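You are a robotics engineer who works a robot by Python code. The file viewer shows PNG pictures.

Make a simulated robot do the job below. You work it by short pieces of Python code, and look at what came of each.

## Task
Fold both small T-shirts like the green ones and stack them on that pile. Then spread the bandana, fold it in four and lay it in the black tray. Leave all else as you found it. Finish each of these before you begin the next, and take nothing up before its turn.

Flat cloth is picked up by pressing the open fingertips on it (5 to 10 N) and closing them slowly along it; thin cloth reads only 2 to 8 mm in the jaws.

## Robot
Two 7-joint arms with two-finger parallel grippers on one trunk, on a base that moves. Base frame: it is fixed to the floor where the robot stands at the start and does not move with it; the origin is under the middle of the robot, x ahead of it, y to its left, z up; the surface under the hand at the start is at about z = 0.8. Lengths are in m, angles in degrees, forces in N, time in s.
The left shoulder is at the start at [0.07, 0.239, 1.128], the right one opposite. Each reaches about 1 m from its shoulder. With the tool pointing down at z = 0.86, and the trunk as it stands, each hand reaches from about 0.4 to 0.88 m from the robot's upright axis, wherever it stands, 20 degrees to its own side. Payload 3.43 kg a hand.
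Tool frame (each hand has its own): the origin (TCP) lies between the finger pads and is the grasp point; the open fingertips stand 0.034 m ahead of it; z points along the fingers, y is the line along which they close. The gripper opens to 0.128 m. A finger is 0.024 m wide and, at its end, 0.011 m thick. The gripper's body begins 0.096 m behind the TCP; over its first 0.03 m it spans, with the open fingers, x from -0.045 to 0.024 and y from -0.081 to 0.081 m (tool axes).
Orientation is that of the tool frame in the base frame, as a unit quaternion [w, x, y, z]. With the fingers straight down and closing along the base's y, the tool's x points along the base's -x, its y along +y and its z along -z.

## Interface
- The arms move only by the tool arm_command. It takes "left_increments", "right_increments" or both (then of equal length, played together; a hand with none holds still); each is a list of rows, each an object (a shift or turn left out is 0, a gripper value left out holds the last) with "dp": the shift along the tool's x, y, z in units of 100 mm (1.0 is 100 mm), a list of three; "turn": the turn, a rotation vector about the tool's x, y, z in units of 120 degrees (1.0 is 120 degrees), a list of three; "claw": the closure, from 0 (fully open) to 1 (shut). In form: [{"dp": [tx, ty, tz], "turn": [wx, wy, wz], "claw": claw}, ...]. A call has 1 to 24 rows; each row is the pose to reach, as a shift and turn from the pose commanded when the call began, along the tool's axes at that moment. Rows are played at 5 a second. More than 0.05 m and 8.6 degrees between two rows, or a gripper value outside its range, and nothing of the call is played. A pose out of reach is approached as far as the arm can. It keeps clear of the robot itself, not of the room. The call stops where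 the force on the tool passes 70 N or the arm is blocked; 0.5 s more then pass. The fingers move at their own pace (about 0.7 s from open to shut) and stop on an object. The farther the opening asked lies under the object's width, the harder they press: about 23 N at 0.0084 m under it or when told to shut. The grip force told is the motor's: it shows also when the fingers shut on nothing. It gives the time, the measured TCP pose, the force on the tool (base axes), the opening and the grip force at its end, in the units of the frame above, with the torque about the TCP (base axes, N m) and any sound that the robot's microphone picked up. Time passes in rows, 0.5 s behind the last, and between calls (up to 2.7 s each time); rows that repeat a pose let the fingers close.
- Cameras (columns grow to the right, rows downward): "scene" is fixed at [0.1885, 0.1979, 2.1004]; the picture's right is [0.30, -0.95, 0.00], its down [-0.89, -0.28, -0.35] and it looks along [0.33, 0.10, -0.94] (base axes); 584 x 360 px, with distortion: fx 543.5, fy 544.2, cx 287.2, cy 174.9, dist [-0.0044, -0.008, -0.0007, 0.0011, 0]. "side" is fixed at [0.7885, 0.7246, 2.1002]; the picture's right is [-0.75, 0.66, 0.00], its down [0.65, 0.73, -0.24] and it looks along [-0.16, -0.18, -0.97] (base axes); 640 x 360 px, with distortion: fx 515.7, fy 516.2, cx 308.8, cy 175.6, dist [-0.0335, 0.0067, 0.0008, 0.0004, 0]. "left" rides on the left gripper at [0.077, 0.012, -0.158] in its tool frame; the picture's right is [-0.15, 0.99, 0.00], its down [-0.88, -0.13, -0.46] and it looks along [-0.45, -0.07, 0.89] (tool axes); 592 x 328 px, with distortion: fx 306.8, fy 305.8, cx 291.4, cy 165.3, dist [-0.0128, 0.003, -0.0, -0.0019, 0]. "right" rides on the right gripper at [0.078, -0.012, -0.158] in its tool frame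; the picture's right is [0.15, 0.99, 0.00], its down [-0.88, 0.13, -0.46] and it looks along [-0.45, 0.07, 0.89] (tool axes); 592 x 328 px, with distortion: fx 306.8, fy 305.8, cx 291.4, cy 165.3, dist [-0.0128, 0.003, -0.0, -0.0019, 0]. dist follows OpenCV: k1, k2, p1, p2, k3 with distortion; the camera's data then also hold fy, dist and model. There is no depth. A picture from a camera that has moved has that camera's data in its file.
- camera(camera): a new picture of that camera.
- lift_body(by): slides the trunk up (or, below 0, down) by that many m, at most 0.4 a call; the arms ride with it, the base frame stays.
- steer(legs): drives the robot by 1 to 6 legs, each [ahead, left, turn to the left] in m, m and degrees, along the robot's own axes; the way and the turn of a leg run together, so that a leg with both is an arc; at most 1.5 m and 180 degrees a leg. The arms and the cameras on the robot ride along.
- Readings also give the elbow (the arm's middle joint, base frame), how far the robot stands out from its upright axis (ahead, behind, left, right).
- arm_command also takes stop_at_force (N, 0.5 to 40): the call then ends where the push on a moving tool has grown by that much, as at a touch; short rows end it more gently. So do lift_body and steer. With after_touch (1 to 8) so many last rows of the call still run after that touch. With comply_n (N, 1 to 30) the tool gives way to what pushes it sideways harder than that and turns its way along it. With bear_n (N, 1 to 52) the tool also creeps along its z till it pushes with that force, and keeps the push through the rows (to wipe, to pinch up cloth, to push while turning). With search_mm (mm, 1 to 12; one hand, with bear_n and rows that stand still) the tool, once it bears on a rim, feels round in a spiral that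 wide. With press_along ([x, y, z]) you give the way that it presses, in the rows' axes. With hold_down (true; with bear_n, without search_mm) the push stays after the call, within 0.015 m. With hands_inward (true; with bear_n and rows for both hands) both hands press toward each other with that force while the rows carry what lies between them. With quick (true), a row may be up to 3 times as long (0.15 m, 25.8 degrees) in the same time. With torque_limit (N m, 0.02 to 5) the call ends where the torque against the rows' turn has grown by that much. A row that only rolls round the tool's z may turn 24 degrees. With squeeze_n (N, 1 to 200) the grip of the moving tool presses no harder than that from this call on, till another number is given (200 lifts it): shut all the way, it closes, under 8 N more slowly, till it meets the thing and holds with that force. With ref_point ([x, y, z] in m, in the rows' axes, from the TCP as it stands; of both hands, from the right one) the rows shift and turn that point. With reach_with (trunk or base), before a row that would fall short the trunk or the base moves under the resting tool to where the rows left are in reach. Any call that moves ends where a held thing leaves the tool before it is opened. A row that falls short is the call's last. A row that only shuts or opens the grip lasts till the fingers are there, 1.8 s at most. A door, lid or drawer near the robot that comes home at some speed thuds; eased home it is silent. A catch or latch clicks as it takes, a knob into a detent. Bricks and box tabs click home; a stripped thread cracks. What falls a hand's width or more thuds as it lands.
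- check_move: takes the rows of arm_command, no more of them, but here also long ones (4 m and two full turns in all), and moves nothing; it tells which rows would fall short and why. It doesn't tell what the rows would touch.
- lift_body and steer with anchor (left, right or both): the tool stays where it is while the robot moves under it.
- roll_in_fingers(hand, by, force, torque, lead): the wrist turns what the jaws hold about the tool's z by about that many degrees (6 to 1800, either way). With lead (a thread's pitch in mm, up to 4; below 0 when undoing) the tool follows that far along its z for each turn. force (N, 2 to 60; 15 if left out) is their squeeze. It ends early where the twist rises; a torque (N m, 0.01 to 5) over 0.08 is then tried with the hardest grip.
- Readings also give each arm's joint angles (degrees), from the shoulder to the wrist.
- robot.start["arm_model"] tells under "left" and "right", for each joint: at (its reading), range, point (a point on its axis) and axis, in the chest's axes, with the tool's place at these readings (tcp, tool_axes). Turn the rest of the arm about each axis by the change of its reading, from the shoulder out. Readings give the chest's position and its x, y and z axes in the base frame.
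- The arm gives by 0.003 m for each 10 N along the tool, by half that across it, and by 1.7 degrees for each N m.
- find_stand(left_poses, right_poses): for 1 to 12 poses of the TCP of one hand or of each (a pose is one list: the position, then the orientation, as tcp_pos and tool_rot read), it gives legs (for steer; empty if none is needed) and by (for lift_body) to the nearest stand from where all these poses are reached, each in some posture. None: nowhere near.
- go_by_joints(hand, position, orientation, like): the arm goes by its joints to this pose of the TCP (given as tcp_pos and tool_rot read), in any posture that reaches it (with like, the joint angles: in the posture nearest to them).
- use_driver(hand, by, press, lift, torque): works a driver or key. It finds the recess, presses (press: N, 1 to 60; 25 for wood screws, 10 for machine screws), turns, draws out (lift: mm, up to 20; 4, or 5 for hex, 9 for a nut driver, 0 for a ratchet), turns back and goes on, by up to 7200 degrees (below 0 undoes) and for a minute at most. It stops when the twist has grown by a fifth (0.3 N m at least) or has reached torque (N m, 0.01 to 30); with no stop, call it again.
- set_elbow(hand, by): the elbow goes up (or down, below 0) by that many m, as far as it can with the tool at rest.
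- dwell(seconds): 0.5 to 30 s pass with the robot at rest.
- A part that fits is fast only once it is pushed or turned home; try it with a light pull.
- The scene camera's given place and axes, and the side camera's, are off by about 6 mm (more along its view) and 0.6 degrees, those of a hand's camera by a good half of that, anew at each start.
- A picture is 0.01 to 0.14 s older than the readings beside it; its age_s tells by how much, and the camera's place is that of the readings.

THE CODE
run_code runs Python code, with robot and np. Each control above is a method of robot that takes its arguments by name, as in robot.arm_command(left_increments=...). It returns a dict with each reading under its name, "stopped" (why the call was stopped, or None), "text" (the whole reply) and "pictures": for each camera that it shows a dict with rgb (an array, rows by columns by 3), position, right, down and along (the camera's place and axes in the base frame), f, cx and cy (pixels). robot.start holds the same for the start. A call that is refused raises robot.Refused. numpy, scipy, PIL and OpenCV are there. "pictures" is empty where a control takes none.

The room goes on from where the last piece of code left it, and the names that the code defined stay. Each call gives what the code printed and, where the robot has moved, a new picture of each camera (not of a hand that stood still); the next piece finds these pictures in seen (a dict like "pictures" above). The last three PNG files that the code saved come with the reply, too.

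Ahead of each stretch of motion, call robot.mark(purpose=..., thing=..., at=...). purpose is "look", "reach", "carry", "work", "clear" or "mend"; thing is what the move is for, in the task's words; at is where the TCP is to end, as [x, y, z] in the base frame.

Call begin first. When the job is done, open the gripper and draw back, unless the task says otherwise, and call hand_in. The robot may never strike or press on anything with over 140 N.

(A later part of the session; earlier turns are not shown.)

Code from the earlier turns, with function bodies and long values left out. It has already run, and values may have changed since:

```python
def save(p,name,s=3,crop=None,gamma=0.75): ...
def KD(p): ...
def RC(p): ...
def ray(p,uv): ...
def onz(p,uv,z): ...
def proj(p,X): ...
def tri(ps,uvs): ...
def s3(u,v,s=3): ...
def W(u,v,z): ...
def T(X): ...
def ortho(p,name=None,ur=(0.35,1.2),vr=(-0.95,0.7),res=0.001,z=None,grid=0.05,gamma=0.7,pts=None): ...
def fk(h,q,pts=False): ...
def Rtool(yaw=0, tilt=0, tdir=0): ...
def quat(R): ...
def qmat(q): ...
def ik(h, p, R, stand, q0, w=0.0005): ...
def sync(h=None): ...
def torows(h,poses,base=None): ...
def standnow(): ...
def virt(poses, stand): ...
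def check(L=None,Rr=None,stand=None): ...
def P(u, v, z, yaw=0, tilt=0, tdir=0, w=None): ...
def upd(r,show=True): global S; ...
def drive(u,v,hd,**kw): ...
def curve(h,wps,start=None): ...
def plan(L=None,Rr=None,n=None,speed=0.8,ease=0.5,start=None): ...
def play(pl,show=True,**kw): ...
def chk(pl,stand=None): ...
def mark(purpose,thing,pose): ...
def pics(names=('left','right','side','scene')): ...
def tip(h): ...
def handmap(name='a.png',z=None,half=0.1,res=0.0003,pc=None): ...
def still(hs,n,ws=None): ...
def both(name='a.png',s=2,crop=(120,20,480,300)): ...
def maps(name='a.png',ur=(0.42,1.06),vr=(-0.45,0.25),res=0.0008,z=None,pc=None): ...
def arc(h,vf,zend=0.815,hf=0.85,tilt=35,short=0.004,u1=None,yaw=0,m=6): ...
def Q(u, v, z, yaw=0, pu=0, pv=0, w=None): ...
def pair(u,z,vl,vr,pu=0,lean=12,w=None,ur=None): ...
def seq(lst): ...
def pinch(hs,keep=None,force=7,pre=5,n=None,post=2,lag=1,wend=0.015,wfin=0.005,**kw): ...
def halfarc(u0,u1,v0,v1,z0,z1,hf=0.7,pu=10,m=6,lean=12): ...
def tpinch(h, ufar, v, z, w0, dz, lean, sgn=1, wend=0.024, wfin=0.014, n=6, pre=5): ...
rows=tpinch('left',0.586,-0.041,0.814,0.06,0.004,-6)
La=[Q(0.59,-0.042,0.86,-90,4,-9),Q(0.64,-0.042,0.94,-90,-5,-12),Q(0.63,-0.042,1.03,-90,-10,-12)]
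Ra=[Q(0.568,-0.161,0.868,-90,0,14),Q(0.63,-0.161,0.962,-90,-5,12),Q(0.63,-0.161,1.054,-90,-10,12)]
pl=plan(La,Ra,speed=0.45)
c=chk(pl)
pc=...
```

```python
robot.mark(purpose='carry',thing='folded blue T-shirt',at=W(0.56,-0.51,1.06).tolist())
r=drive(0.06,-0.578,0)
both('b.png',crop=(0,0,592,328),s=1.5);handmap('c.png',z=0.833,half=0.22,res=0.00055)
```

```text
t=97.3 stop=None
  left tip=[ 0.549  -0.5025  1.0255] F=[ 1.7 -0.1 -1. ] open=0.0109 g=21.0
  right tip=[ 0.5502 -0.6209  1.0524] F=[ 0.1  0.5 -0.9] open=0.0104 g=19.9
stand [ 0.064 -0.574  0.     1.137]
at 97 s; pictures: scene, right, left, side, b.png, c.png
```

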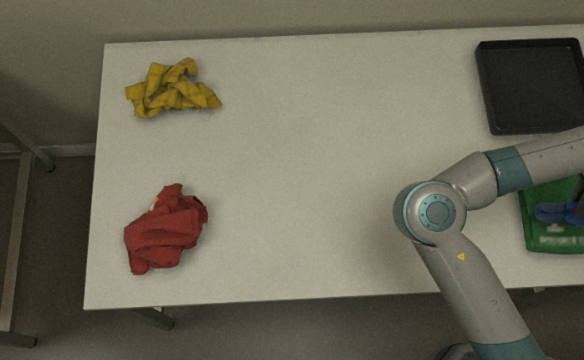

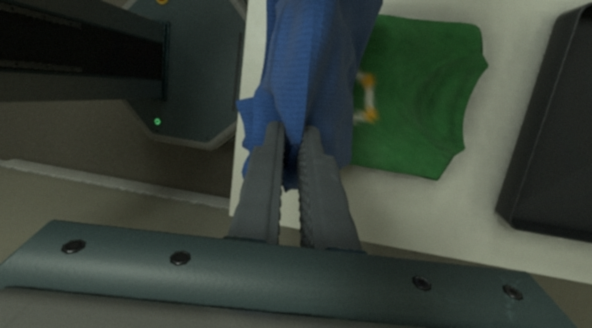

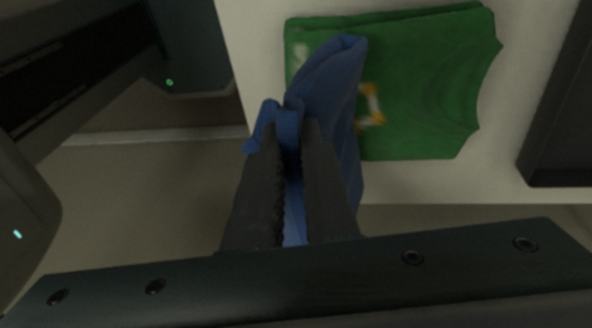

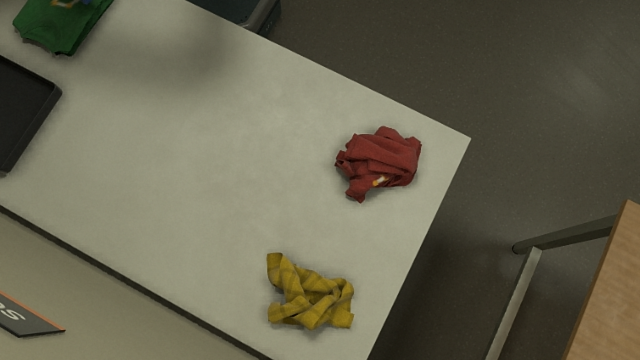

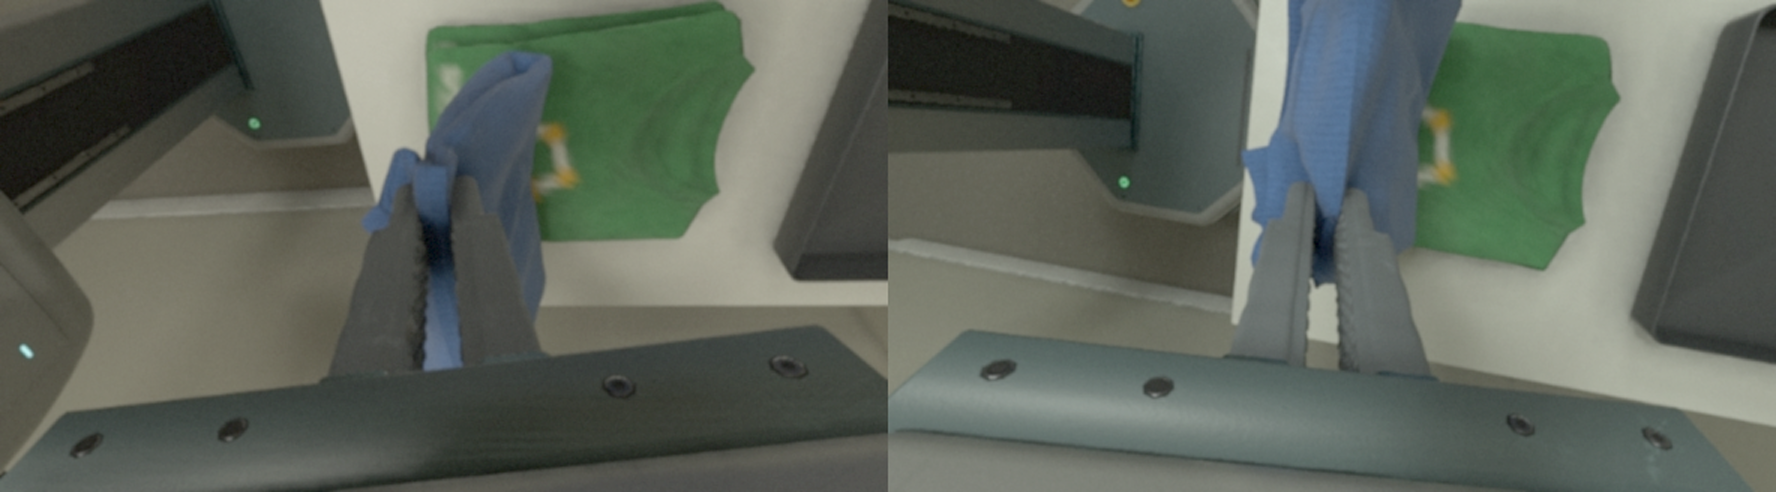

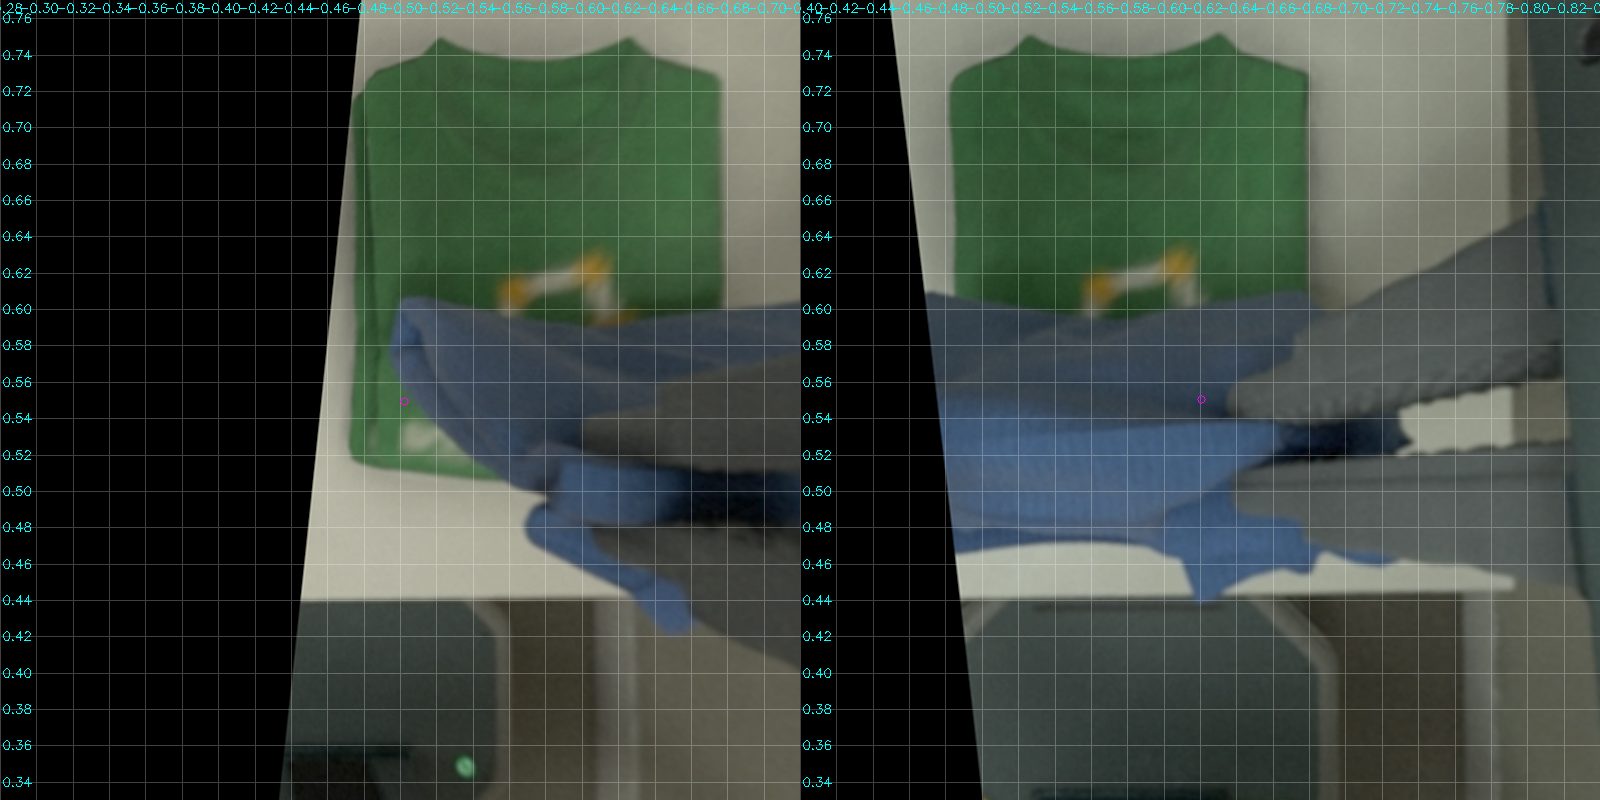

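```python
def lay(ul,zl,ur,zr,pu,vl=-0.517,vr=-0.636,w=None,lean=12): return Q(ul,vl,zl,-90,pu,-lean,w),Q(ur,vr,zr,-90,pu,lean,w)
w=[lay(0.49,1.0,0.487,1.026,-20),lay(0.49,0.962,0.488,0.987,-24),lay(0.54,0.945,0.548,0.968,-30),lay(0.575,0.925,0.59,0.943,-34)]
pl=plan(*seq(w),speed=0.4);c=chk(pl);print(c)
if 'every row' in c:
    mark('carry','folded blue T-shirt',w[-1][0]);r=play(pl);both('b.png',crop=(0,0,592,328),s=1.5);handmap('c.png',z=0.84,half=0.18,res=0.00045)
```

```text
N=13 every row is in reach
t=100.4 stop=None
  left tip=[ 0.5746 -0.5182  0.9252] F=[ 1.8 -0.6 -1.1] open=0.0106 g=19.3
  right tip=[ 0.5895 -0.6378  0.9435] F=[-0.7 -0.1 -1.2] open=0.0098 g=19.3
at 100 s; pictures: scene, right, left, side, b.png, c.png
```

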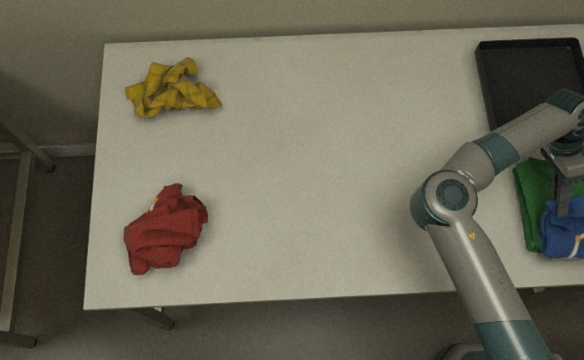

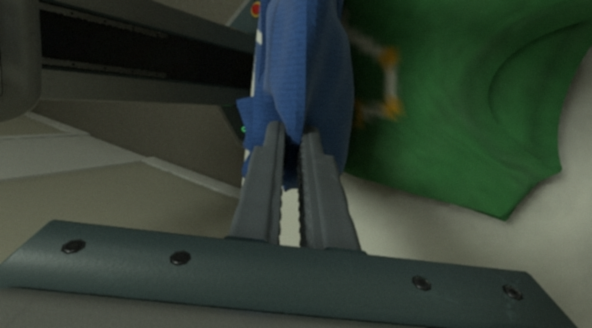

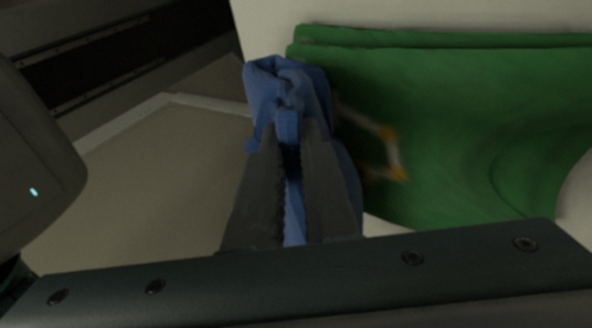

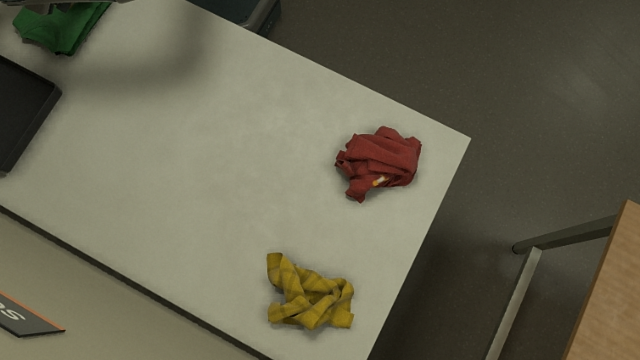

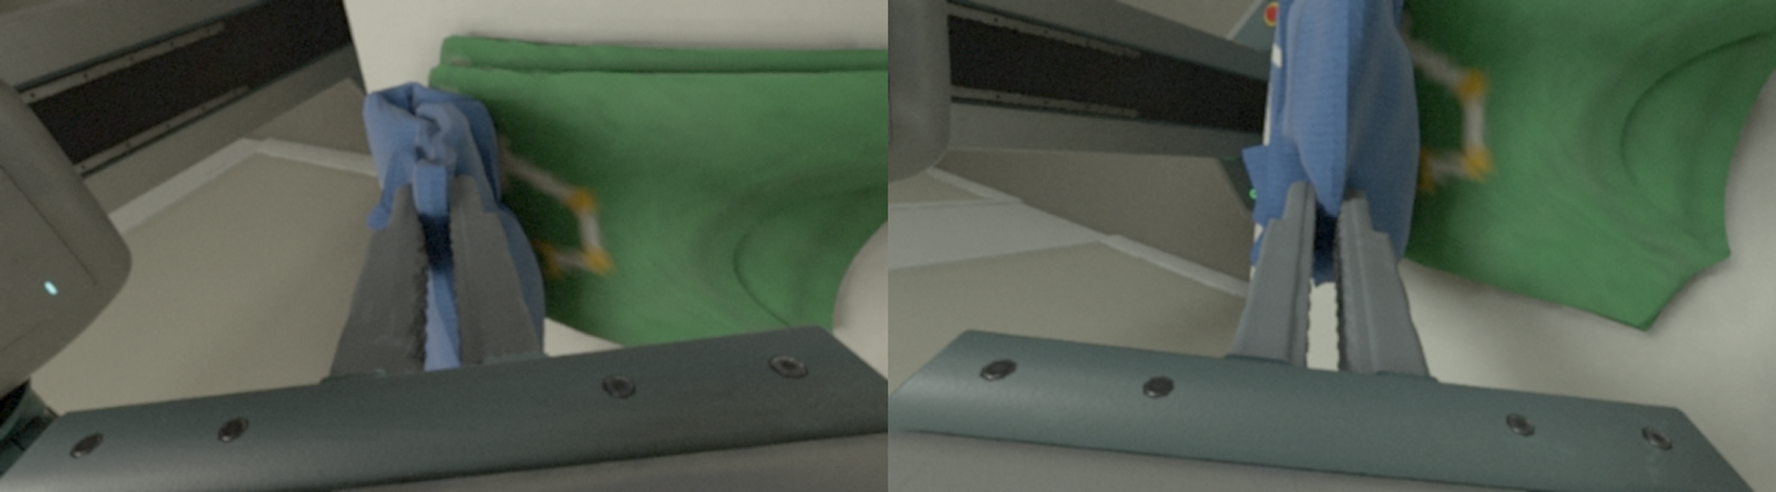

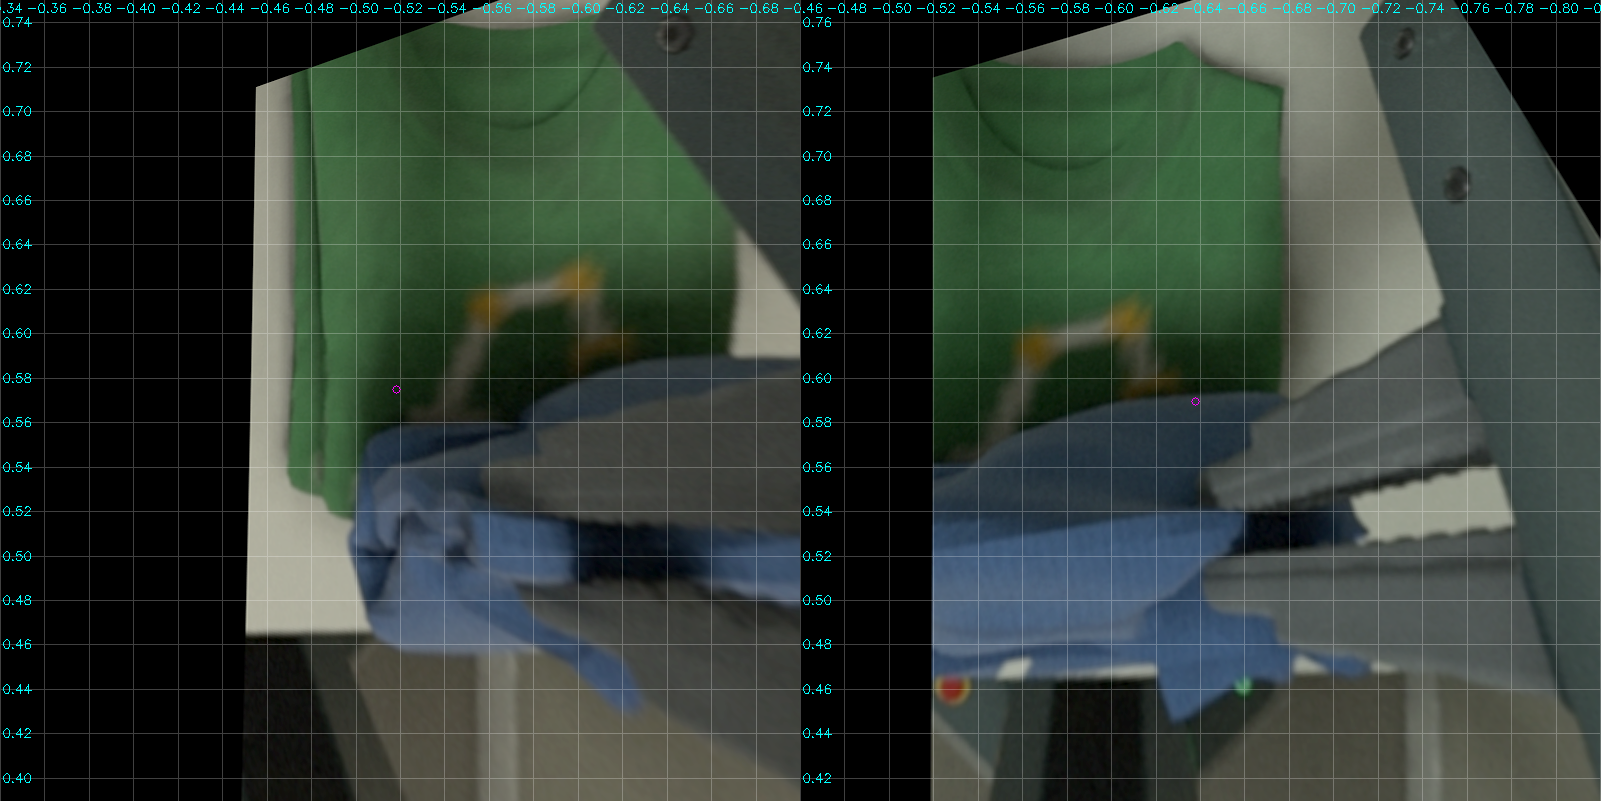

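```python
pc=pics()
save(pc['scene'],'a.png',s=8,crop=(490,140,584,280),gamma=0.6)
save(pc['left'],'b.png',s=5,crop=(200,10,420,240),gamma=0.5)
ortho(pc['scene'],'c.png',ur=(0.4,0.85),vr=(-0.75,-0.35),res=0.0005,z=0.86)
```

```text
at 100 s; pictures: a.png, b.png, c.png
```

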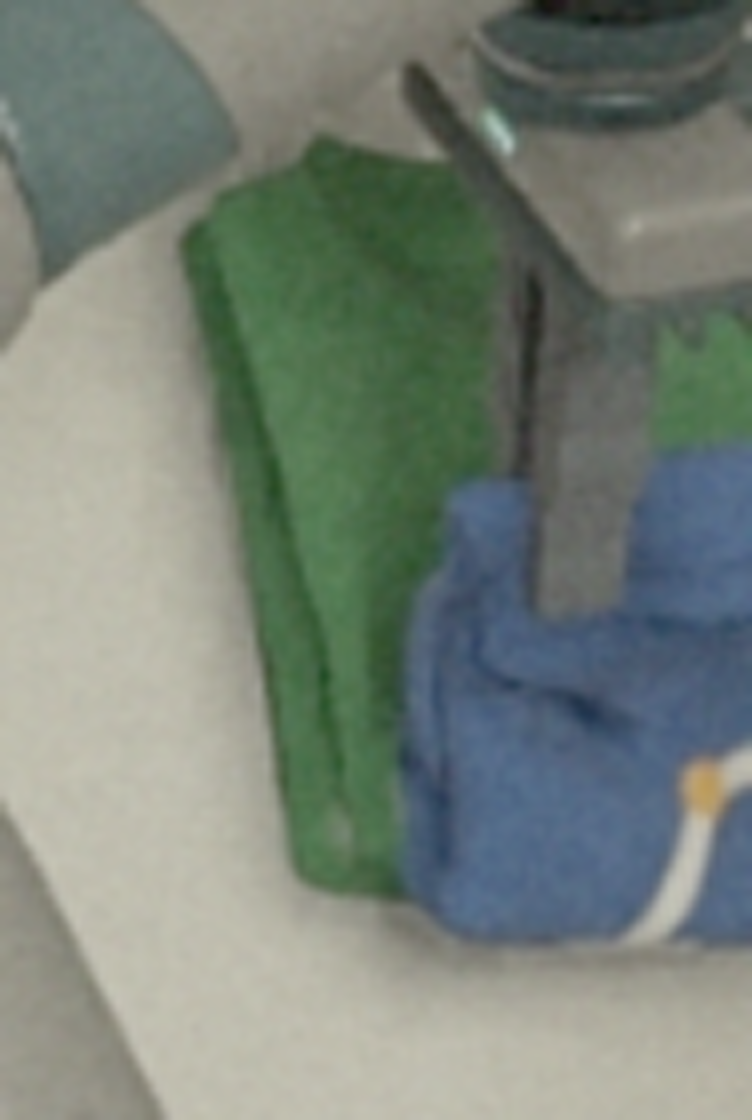

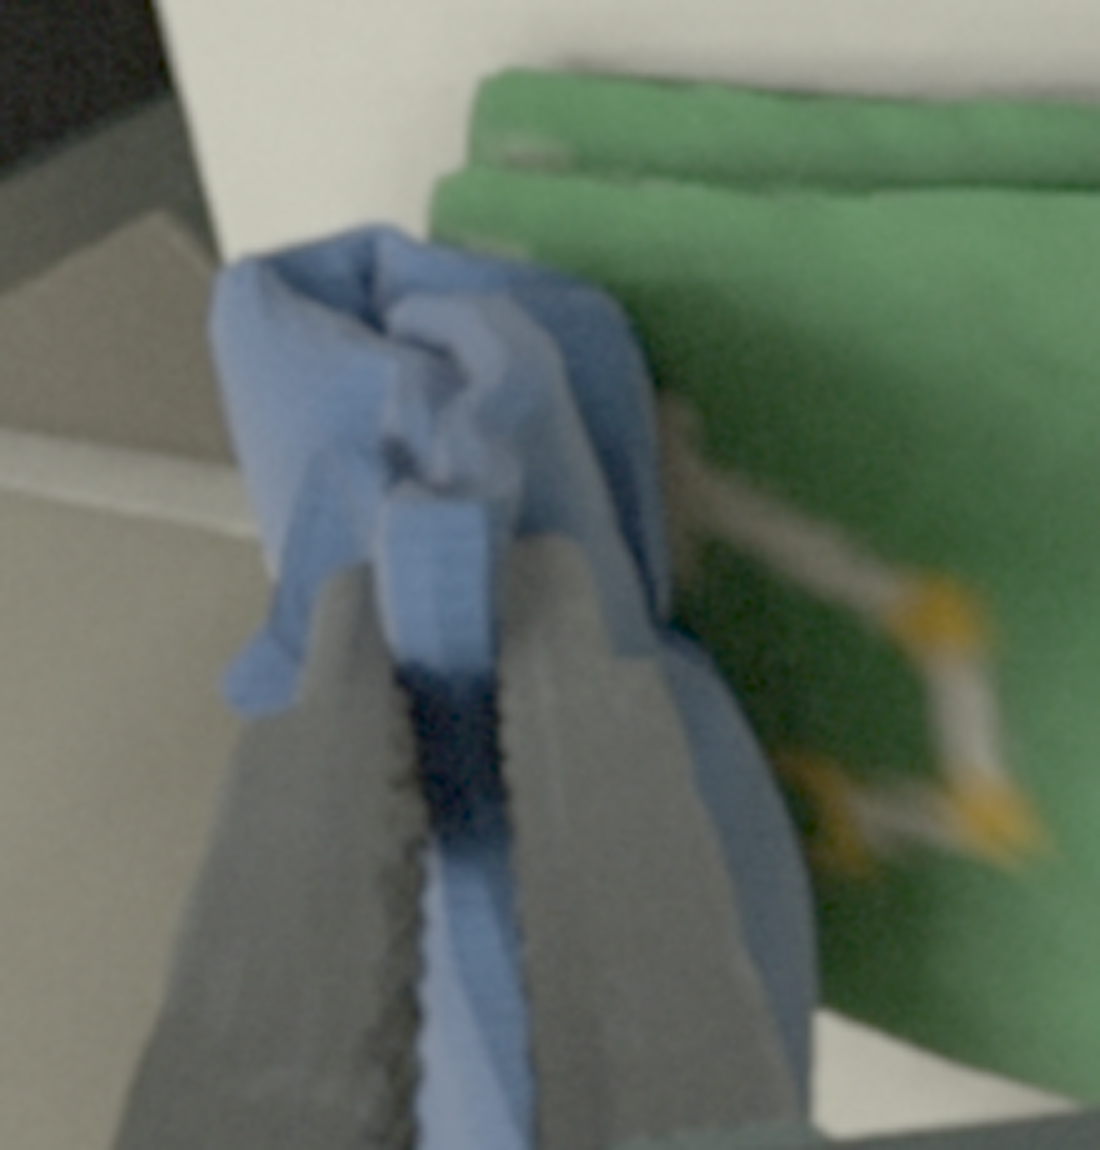

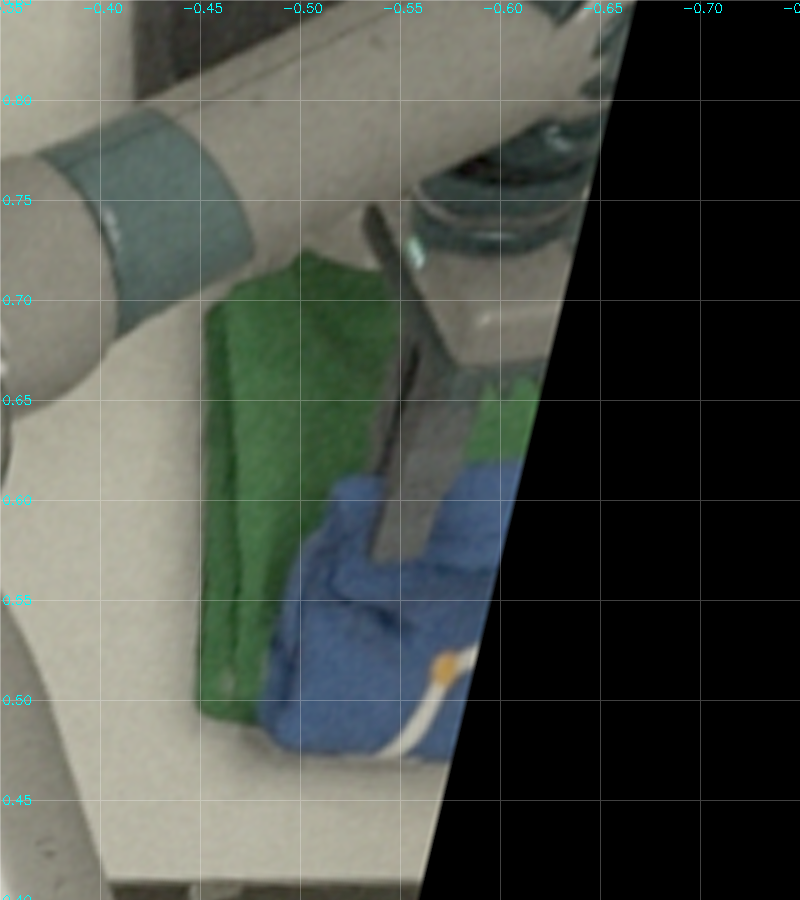

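```python
w=[lay(0.545,0.975,0.555,0.998,-36),lay(0.50,1.012,0.50,1.036,-38),lay(0.455,1.005,0.455,1.029,-38)]
pl=plan(*seq(w),speed=0.45);c=chk(pl);print(c)
if 'every row' in c:
    mark('mend','folded blue T-shirt',w[-1][0]);r=play(pl);both('b.png',crop=(0,0,592,328),s=1.5)
    pc=pics();save(pc['scene'],'a.png',s=7,crop=(480,160,584,310),gamma=0.6)
```

```text
N=9 every row is in reach
t=102.9 stop=None
  left tip=[ 0.4547 -0.5186  1.0051] F=[ 2.3 -0.2 -2.2] open=0.0104 g=20.0
  right tip=[ 0.4545 -0.6381  1.0291] F=[ 1.2 -0.1 -1.2] open=0.0098 g=19.0
at 105 s; pictures: scene, right, left, side, b.png, a.png
```

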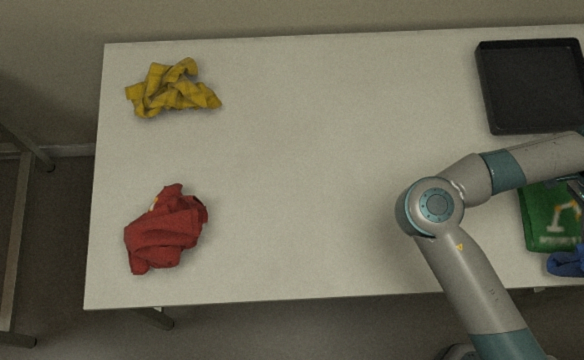

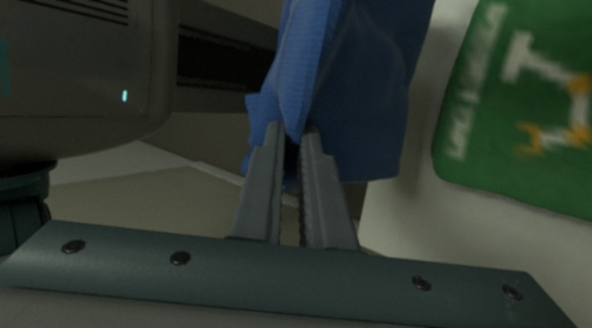

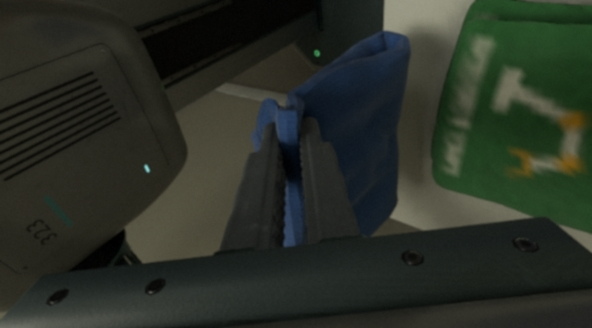

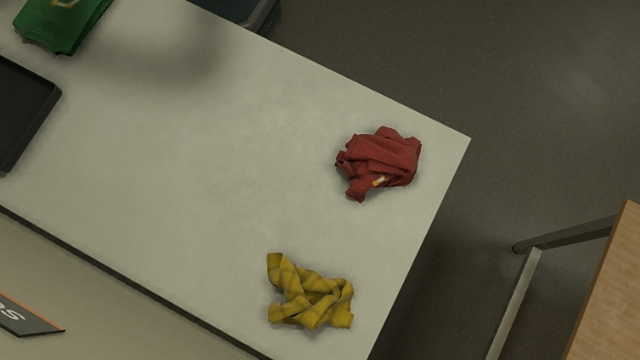

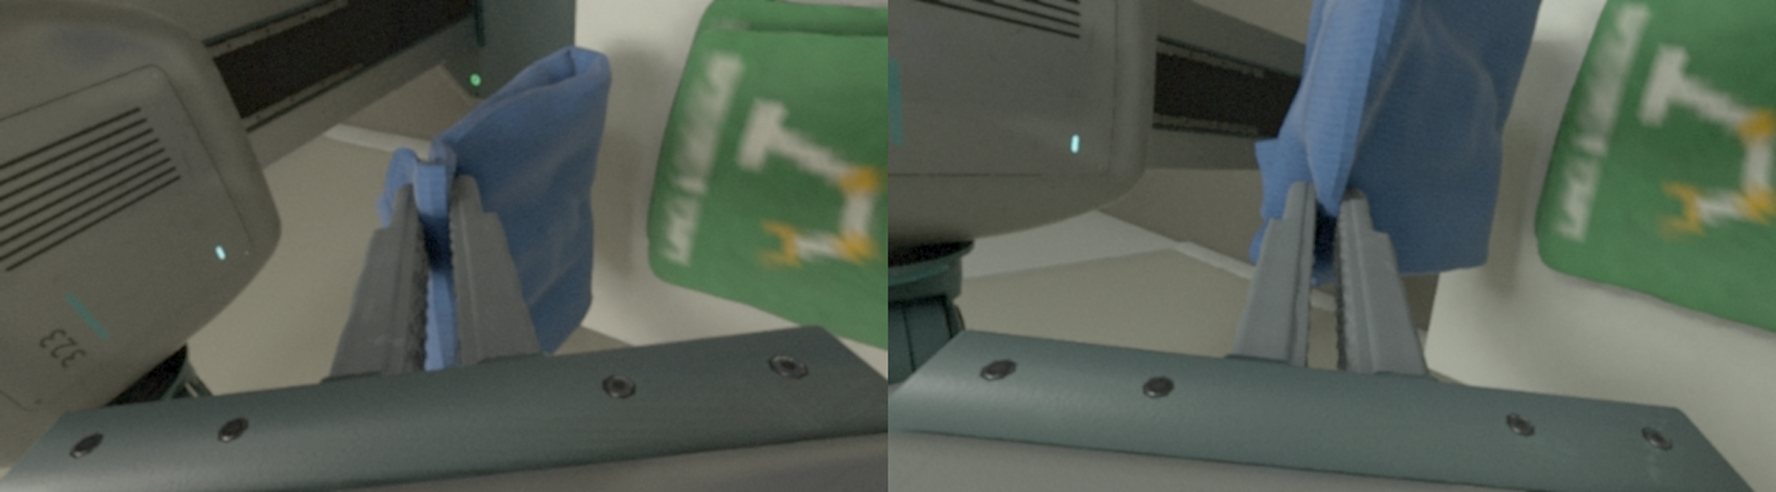

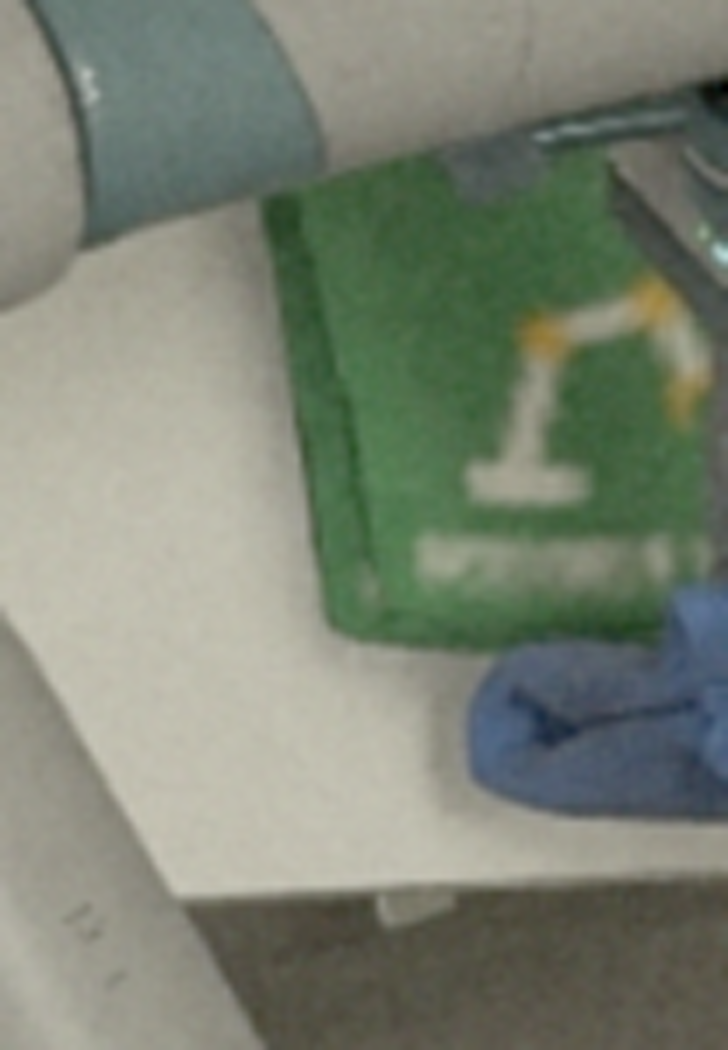

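```python
X,e=tri([pc['left'],pc['scene']],[np.array([396.,34]),np.array([547.5,263.])]);print(T(X),e)
for z in (0.85,0.87,0.89): print(z,T(onz(pc['left'],[[396,34],[397,200]],z)),T(onz(pc['right'],[[398,176]],z)))
X,e=tri([pc['left'],pc['right']],[np.array([396.,203]),np.array([398,176.])]);print(T(X),e)
for nm,a,b in [('dot',(573,163),(582,131)),('txt',(451,172),(458,156))]:
    X,e=tri([pc['left'],pc['right']],[np.array(a,float),np.array(b,float)]);print(nm,T(X),e)
```

```text
[ 0.4628 -0.4965  0.8494] [array([ 0.9, -1.9]), array([0.8, 0.1])]
0.85 [[ 0.4623 -0.498   0.85  ]
 [ 0.4794 -0.7067  0.85  ]] [[ 0.4841 -0.683   0.85  ]]
0.87 [[ 0.4697 -0.4913  0.87  ]
 [ 0.4856 -0.6854  0.87  ]] [[ 0.4891 -0.6783  0.87  ]]
0.89 [[ 0.4771 -0.4847  0.89  ]
 [ 0.4918 -0.6641  0.89  ]] [[ 0.4942 -0.6736  0.89  ]]
[ 0.4911 -0.6748  0.8847] [array([1.4, 0.3]), array([-1.6, -0.5])]
dot [ 0.6238 -0.6026  0.8346] [array([-0.6, -0.1]), array([0.6, 0. ])]
txt [ 0.5337 -0.6474  0.8372] [array([1.9, 0.5]), array([-2.1, -0.5])]
at 105 s; pictures: none, as the robot has not moved
```

```python
kw=dict(vl=-0.509,vr=-0.628)
w=[lay(0.459,0.978,0.457,0.994,-38,**kw),lay(0.528,0.977,0.531,0.992,-38,**kw),lay(0.587,0.954,0.595,0.967,-39,**kw),lay(0.631,0.911,0.644,0.919,-40,**kw),lay(0.655,0.868,0.671,0.868,-42,**kw)]
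pl=plan(*seq(w),speed=0.4);c=chk(pl);print(c)
if 'every row' in c:
    mark('carry','folded blue T-shirt',w[-1][0]);r=play(pl);both('b.png',crop=(0,0,592,328),s=1.5)
    pc=pics();save(pc['scene'],'a.png',s=7,crop=(480,140,584,290),gamma=0.6);handmap('c.png',z=0.845,half=0.18,res=0.00045)
```

```text
N=18 every row is in reach
t=109.2 stop=None
  left tip=[ 0.6553 -0.5104  0.8686] F=[ 2.2 -0.5 -1.4] open=0.0104 g=19.5
  right tip=[ 0.6712 -0.629   0.8685] F=[ 0.3 -0.   0.6] open=0.0098 g=18.5
at 113 s; pictures: scene, right, left, side, b.png, a.png, c.png
```

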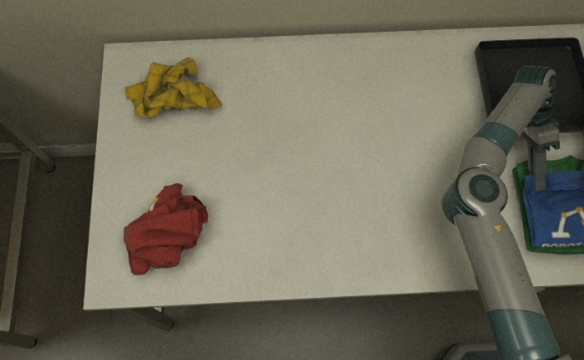

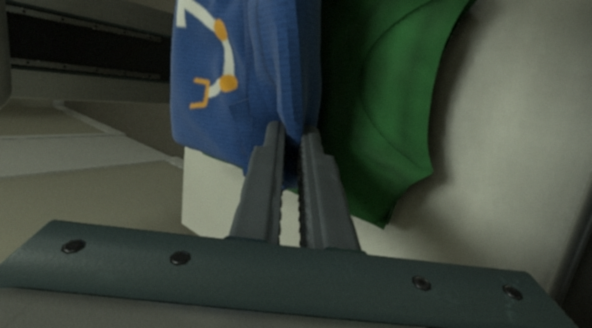

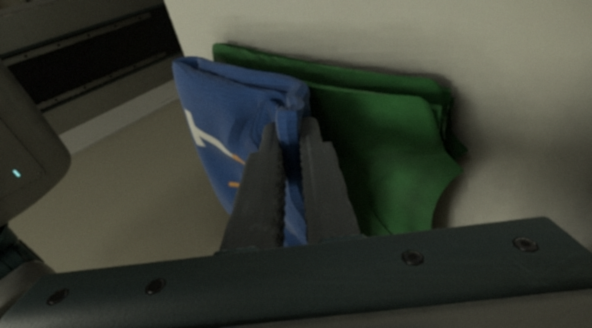

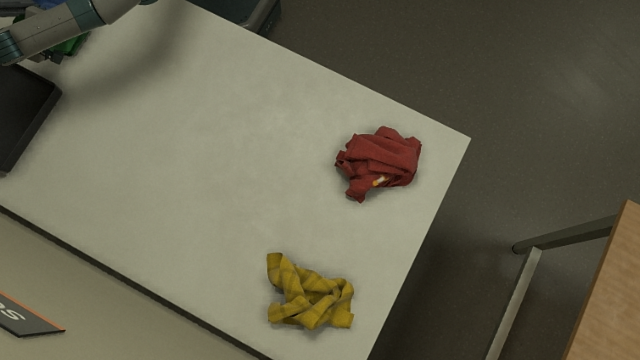

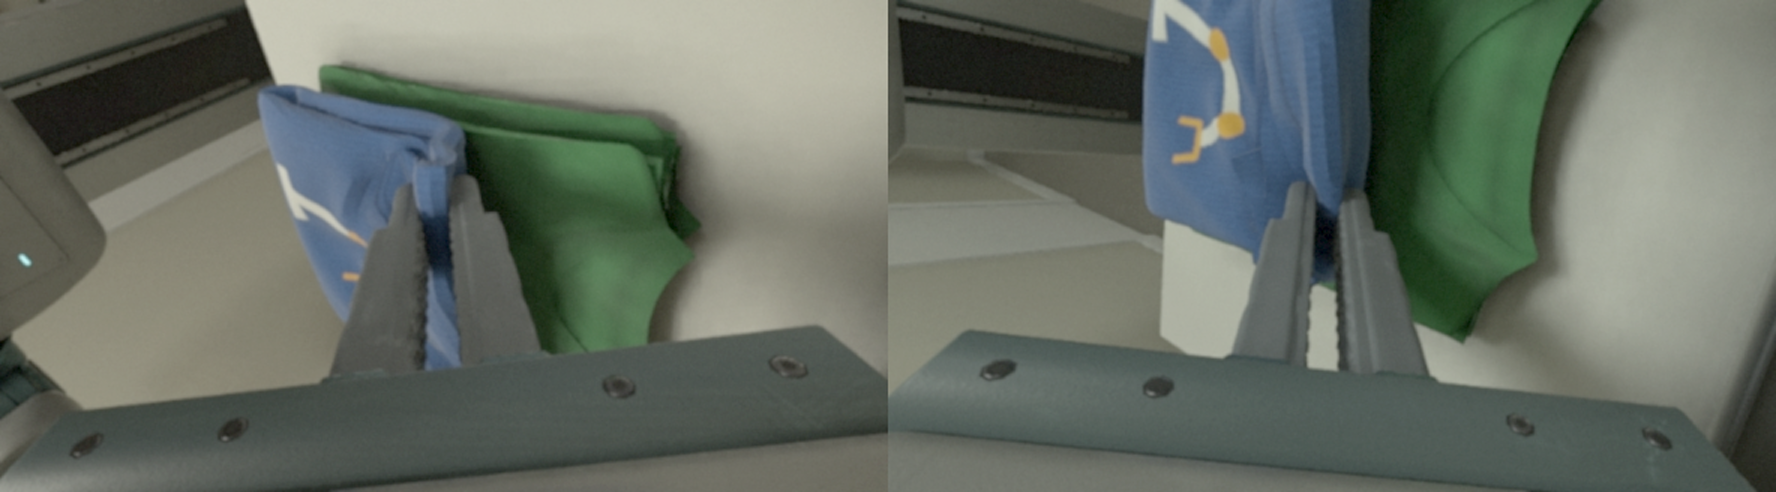

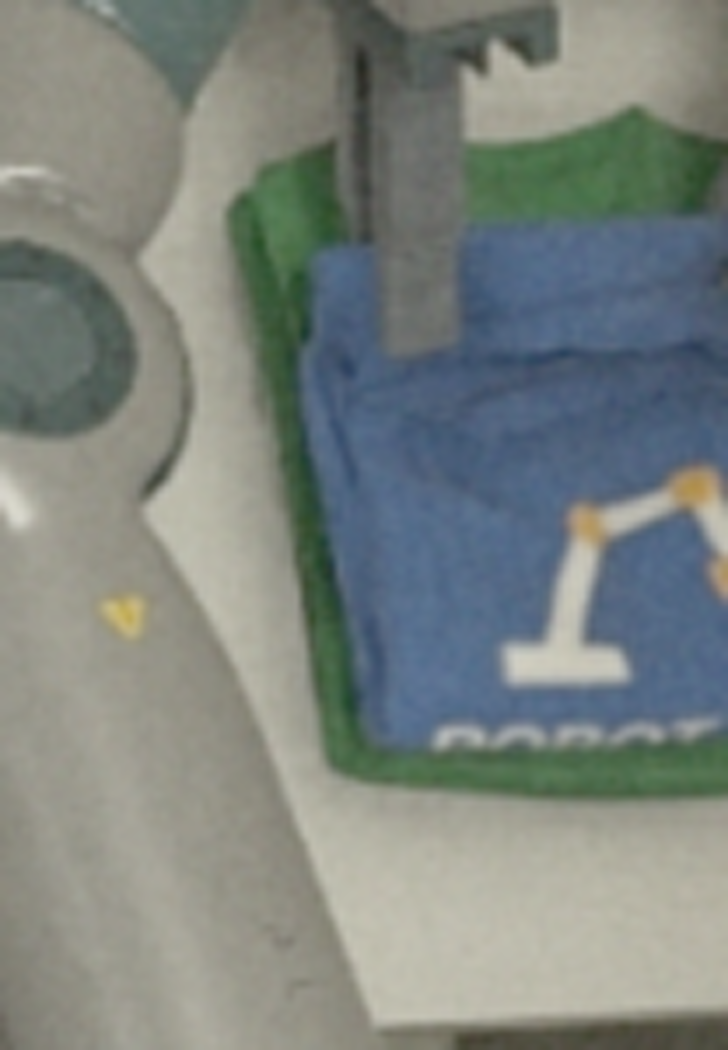

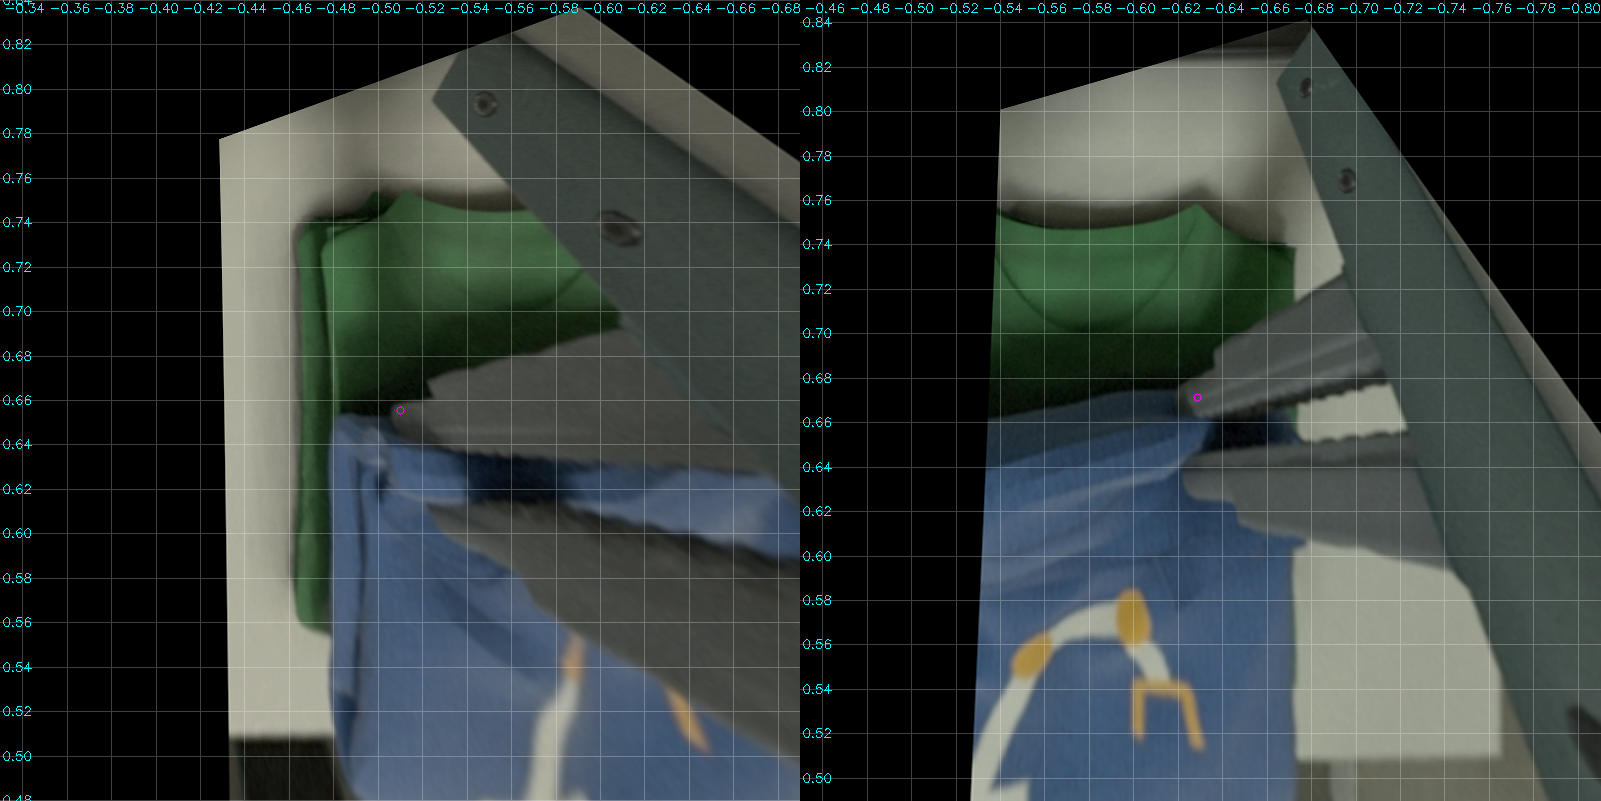

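```python
kw=dict(vl=-0.509,vr=-0.628)
w=[lay(0.654,0.868,0.669,0.868,-40,w=0.0,**kw),lay(0.66,0.872,0.674,0.872,-28,w=0.04,**kw),lay(0.685,0.873,0.697,0.873,0,w=0.04,**kw),lay(0.735,0.871,0.74,0.871,10,w=0.04,**kw),lay(0.785,0.869,0.785,0.869,10,w=0.04,**kw),lay(0.785,0.91,0.785,0.91,0,w=0.04,**kw)]
pl=plan(*seq(w),n=20);c=chk(pl);print(c)
if 'every row' in c:
    mark('clear','folded blue T-shirt',w[-1][0]);r=play(pl);both('b.png',crop=(0,0,592,328),s=1.5)
    pc=pics();save(pc['scene'],'a.png',s=7,crop=(480,130,584,280),gamma=0.6);handmap('c.png',z=0.85,half=0.2,res=0.0005)
```

```text
N=20 every row is in reach
t=118.0 stop=None
  left tip=[ 0.7851 -0.5106  0.9104] F=[ 1.6  0.  -0.8] open=0.0400 g=0.0
  right tip=[ 0.7837 -0.6287  0.9106] F=[-0.1  0.9 -0.8] open=0.0398 g=0.1
at 118 s; pictures: scene, right, left, side, b.png, a.png, c.png
```

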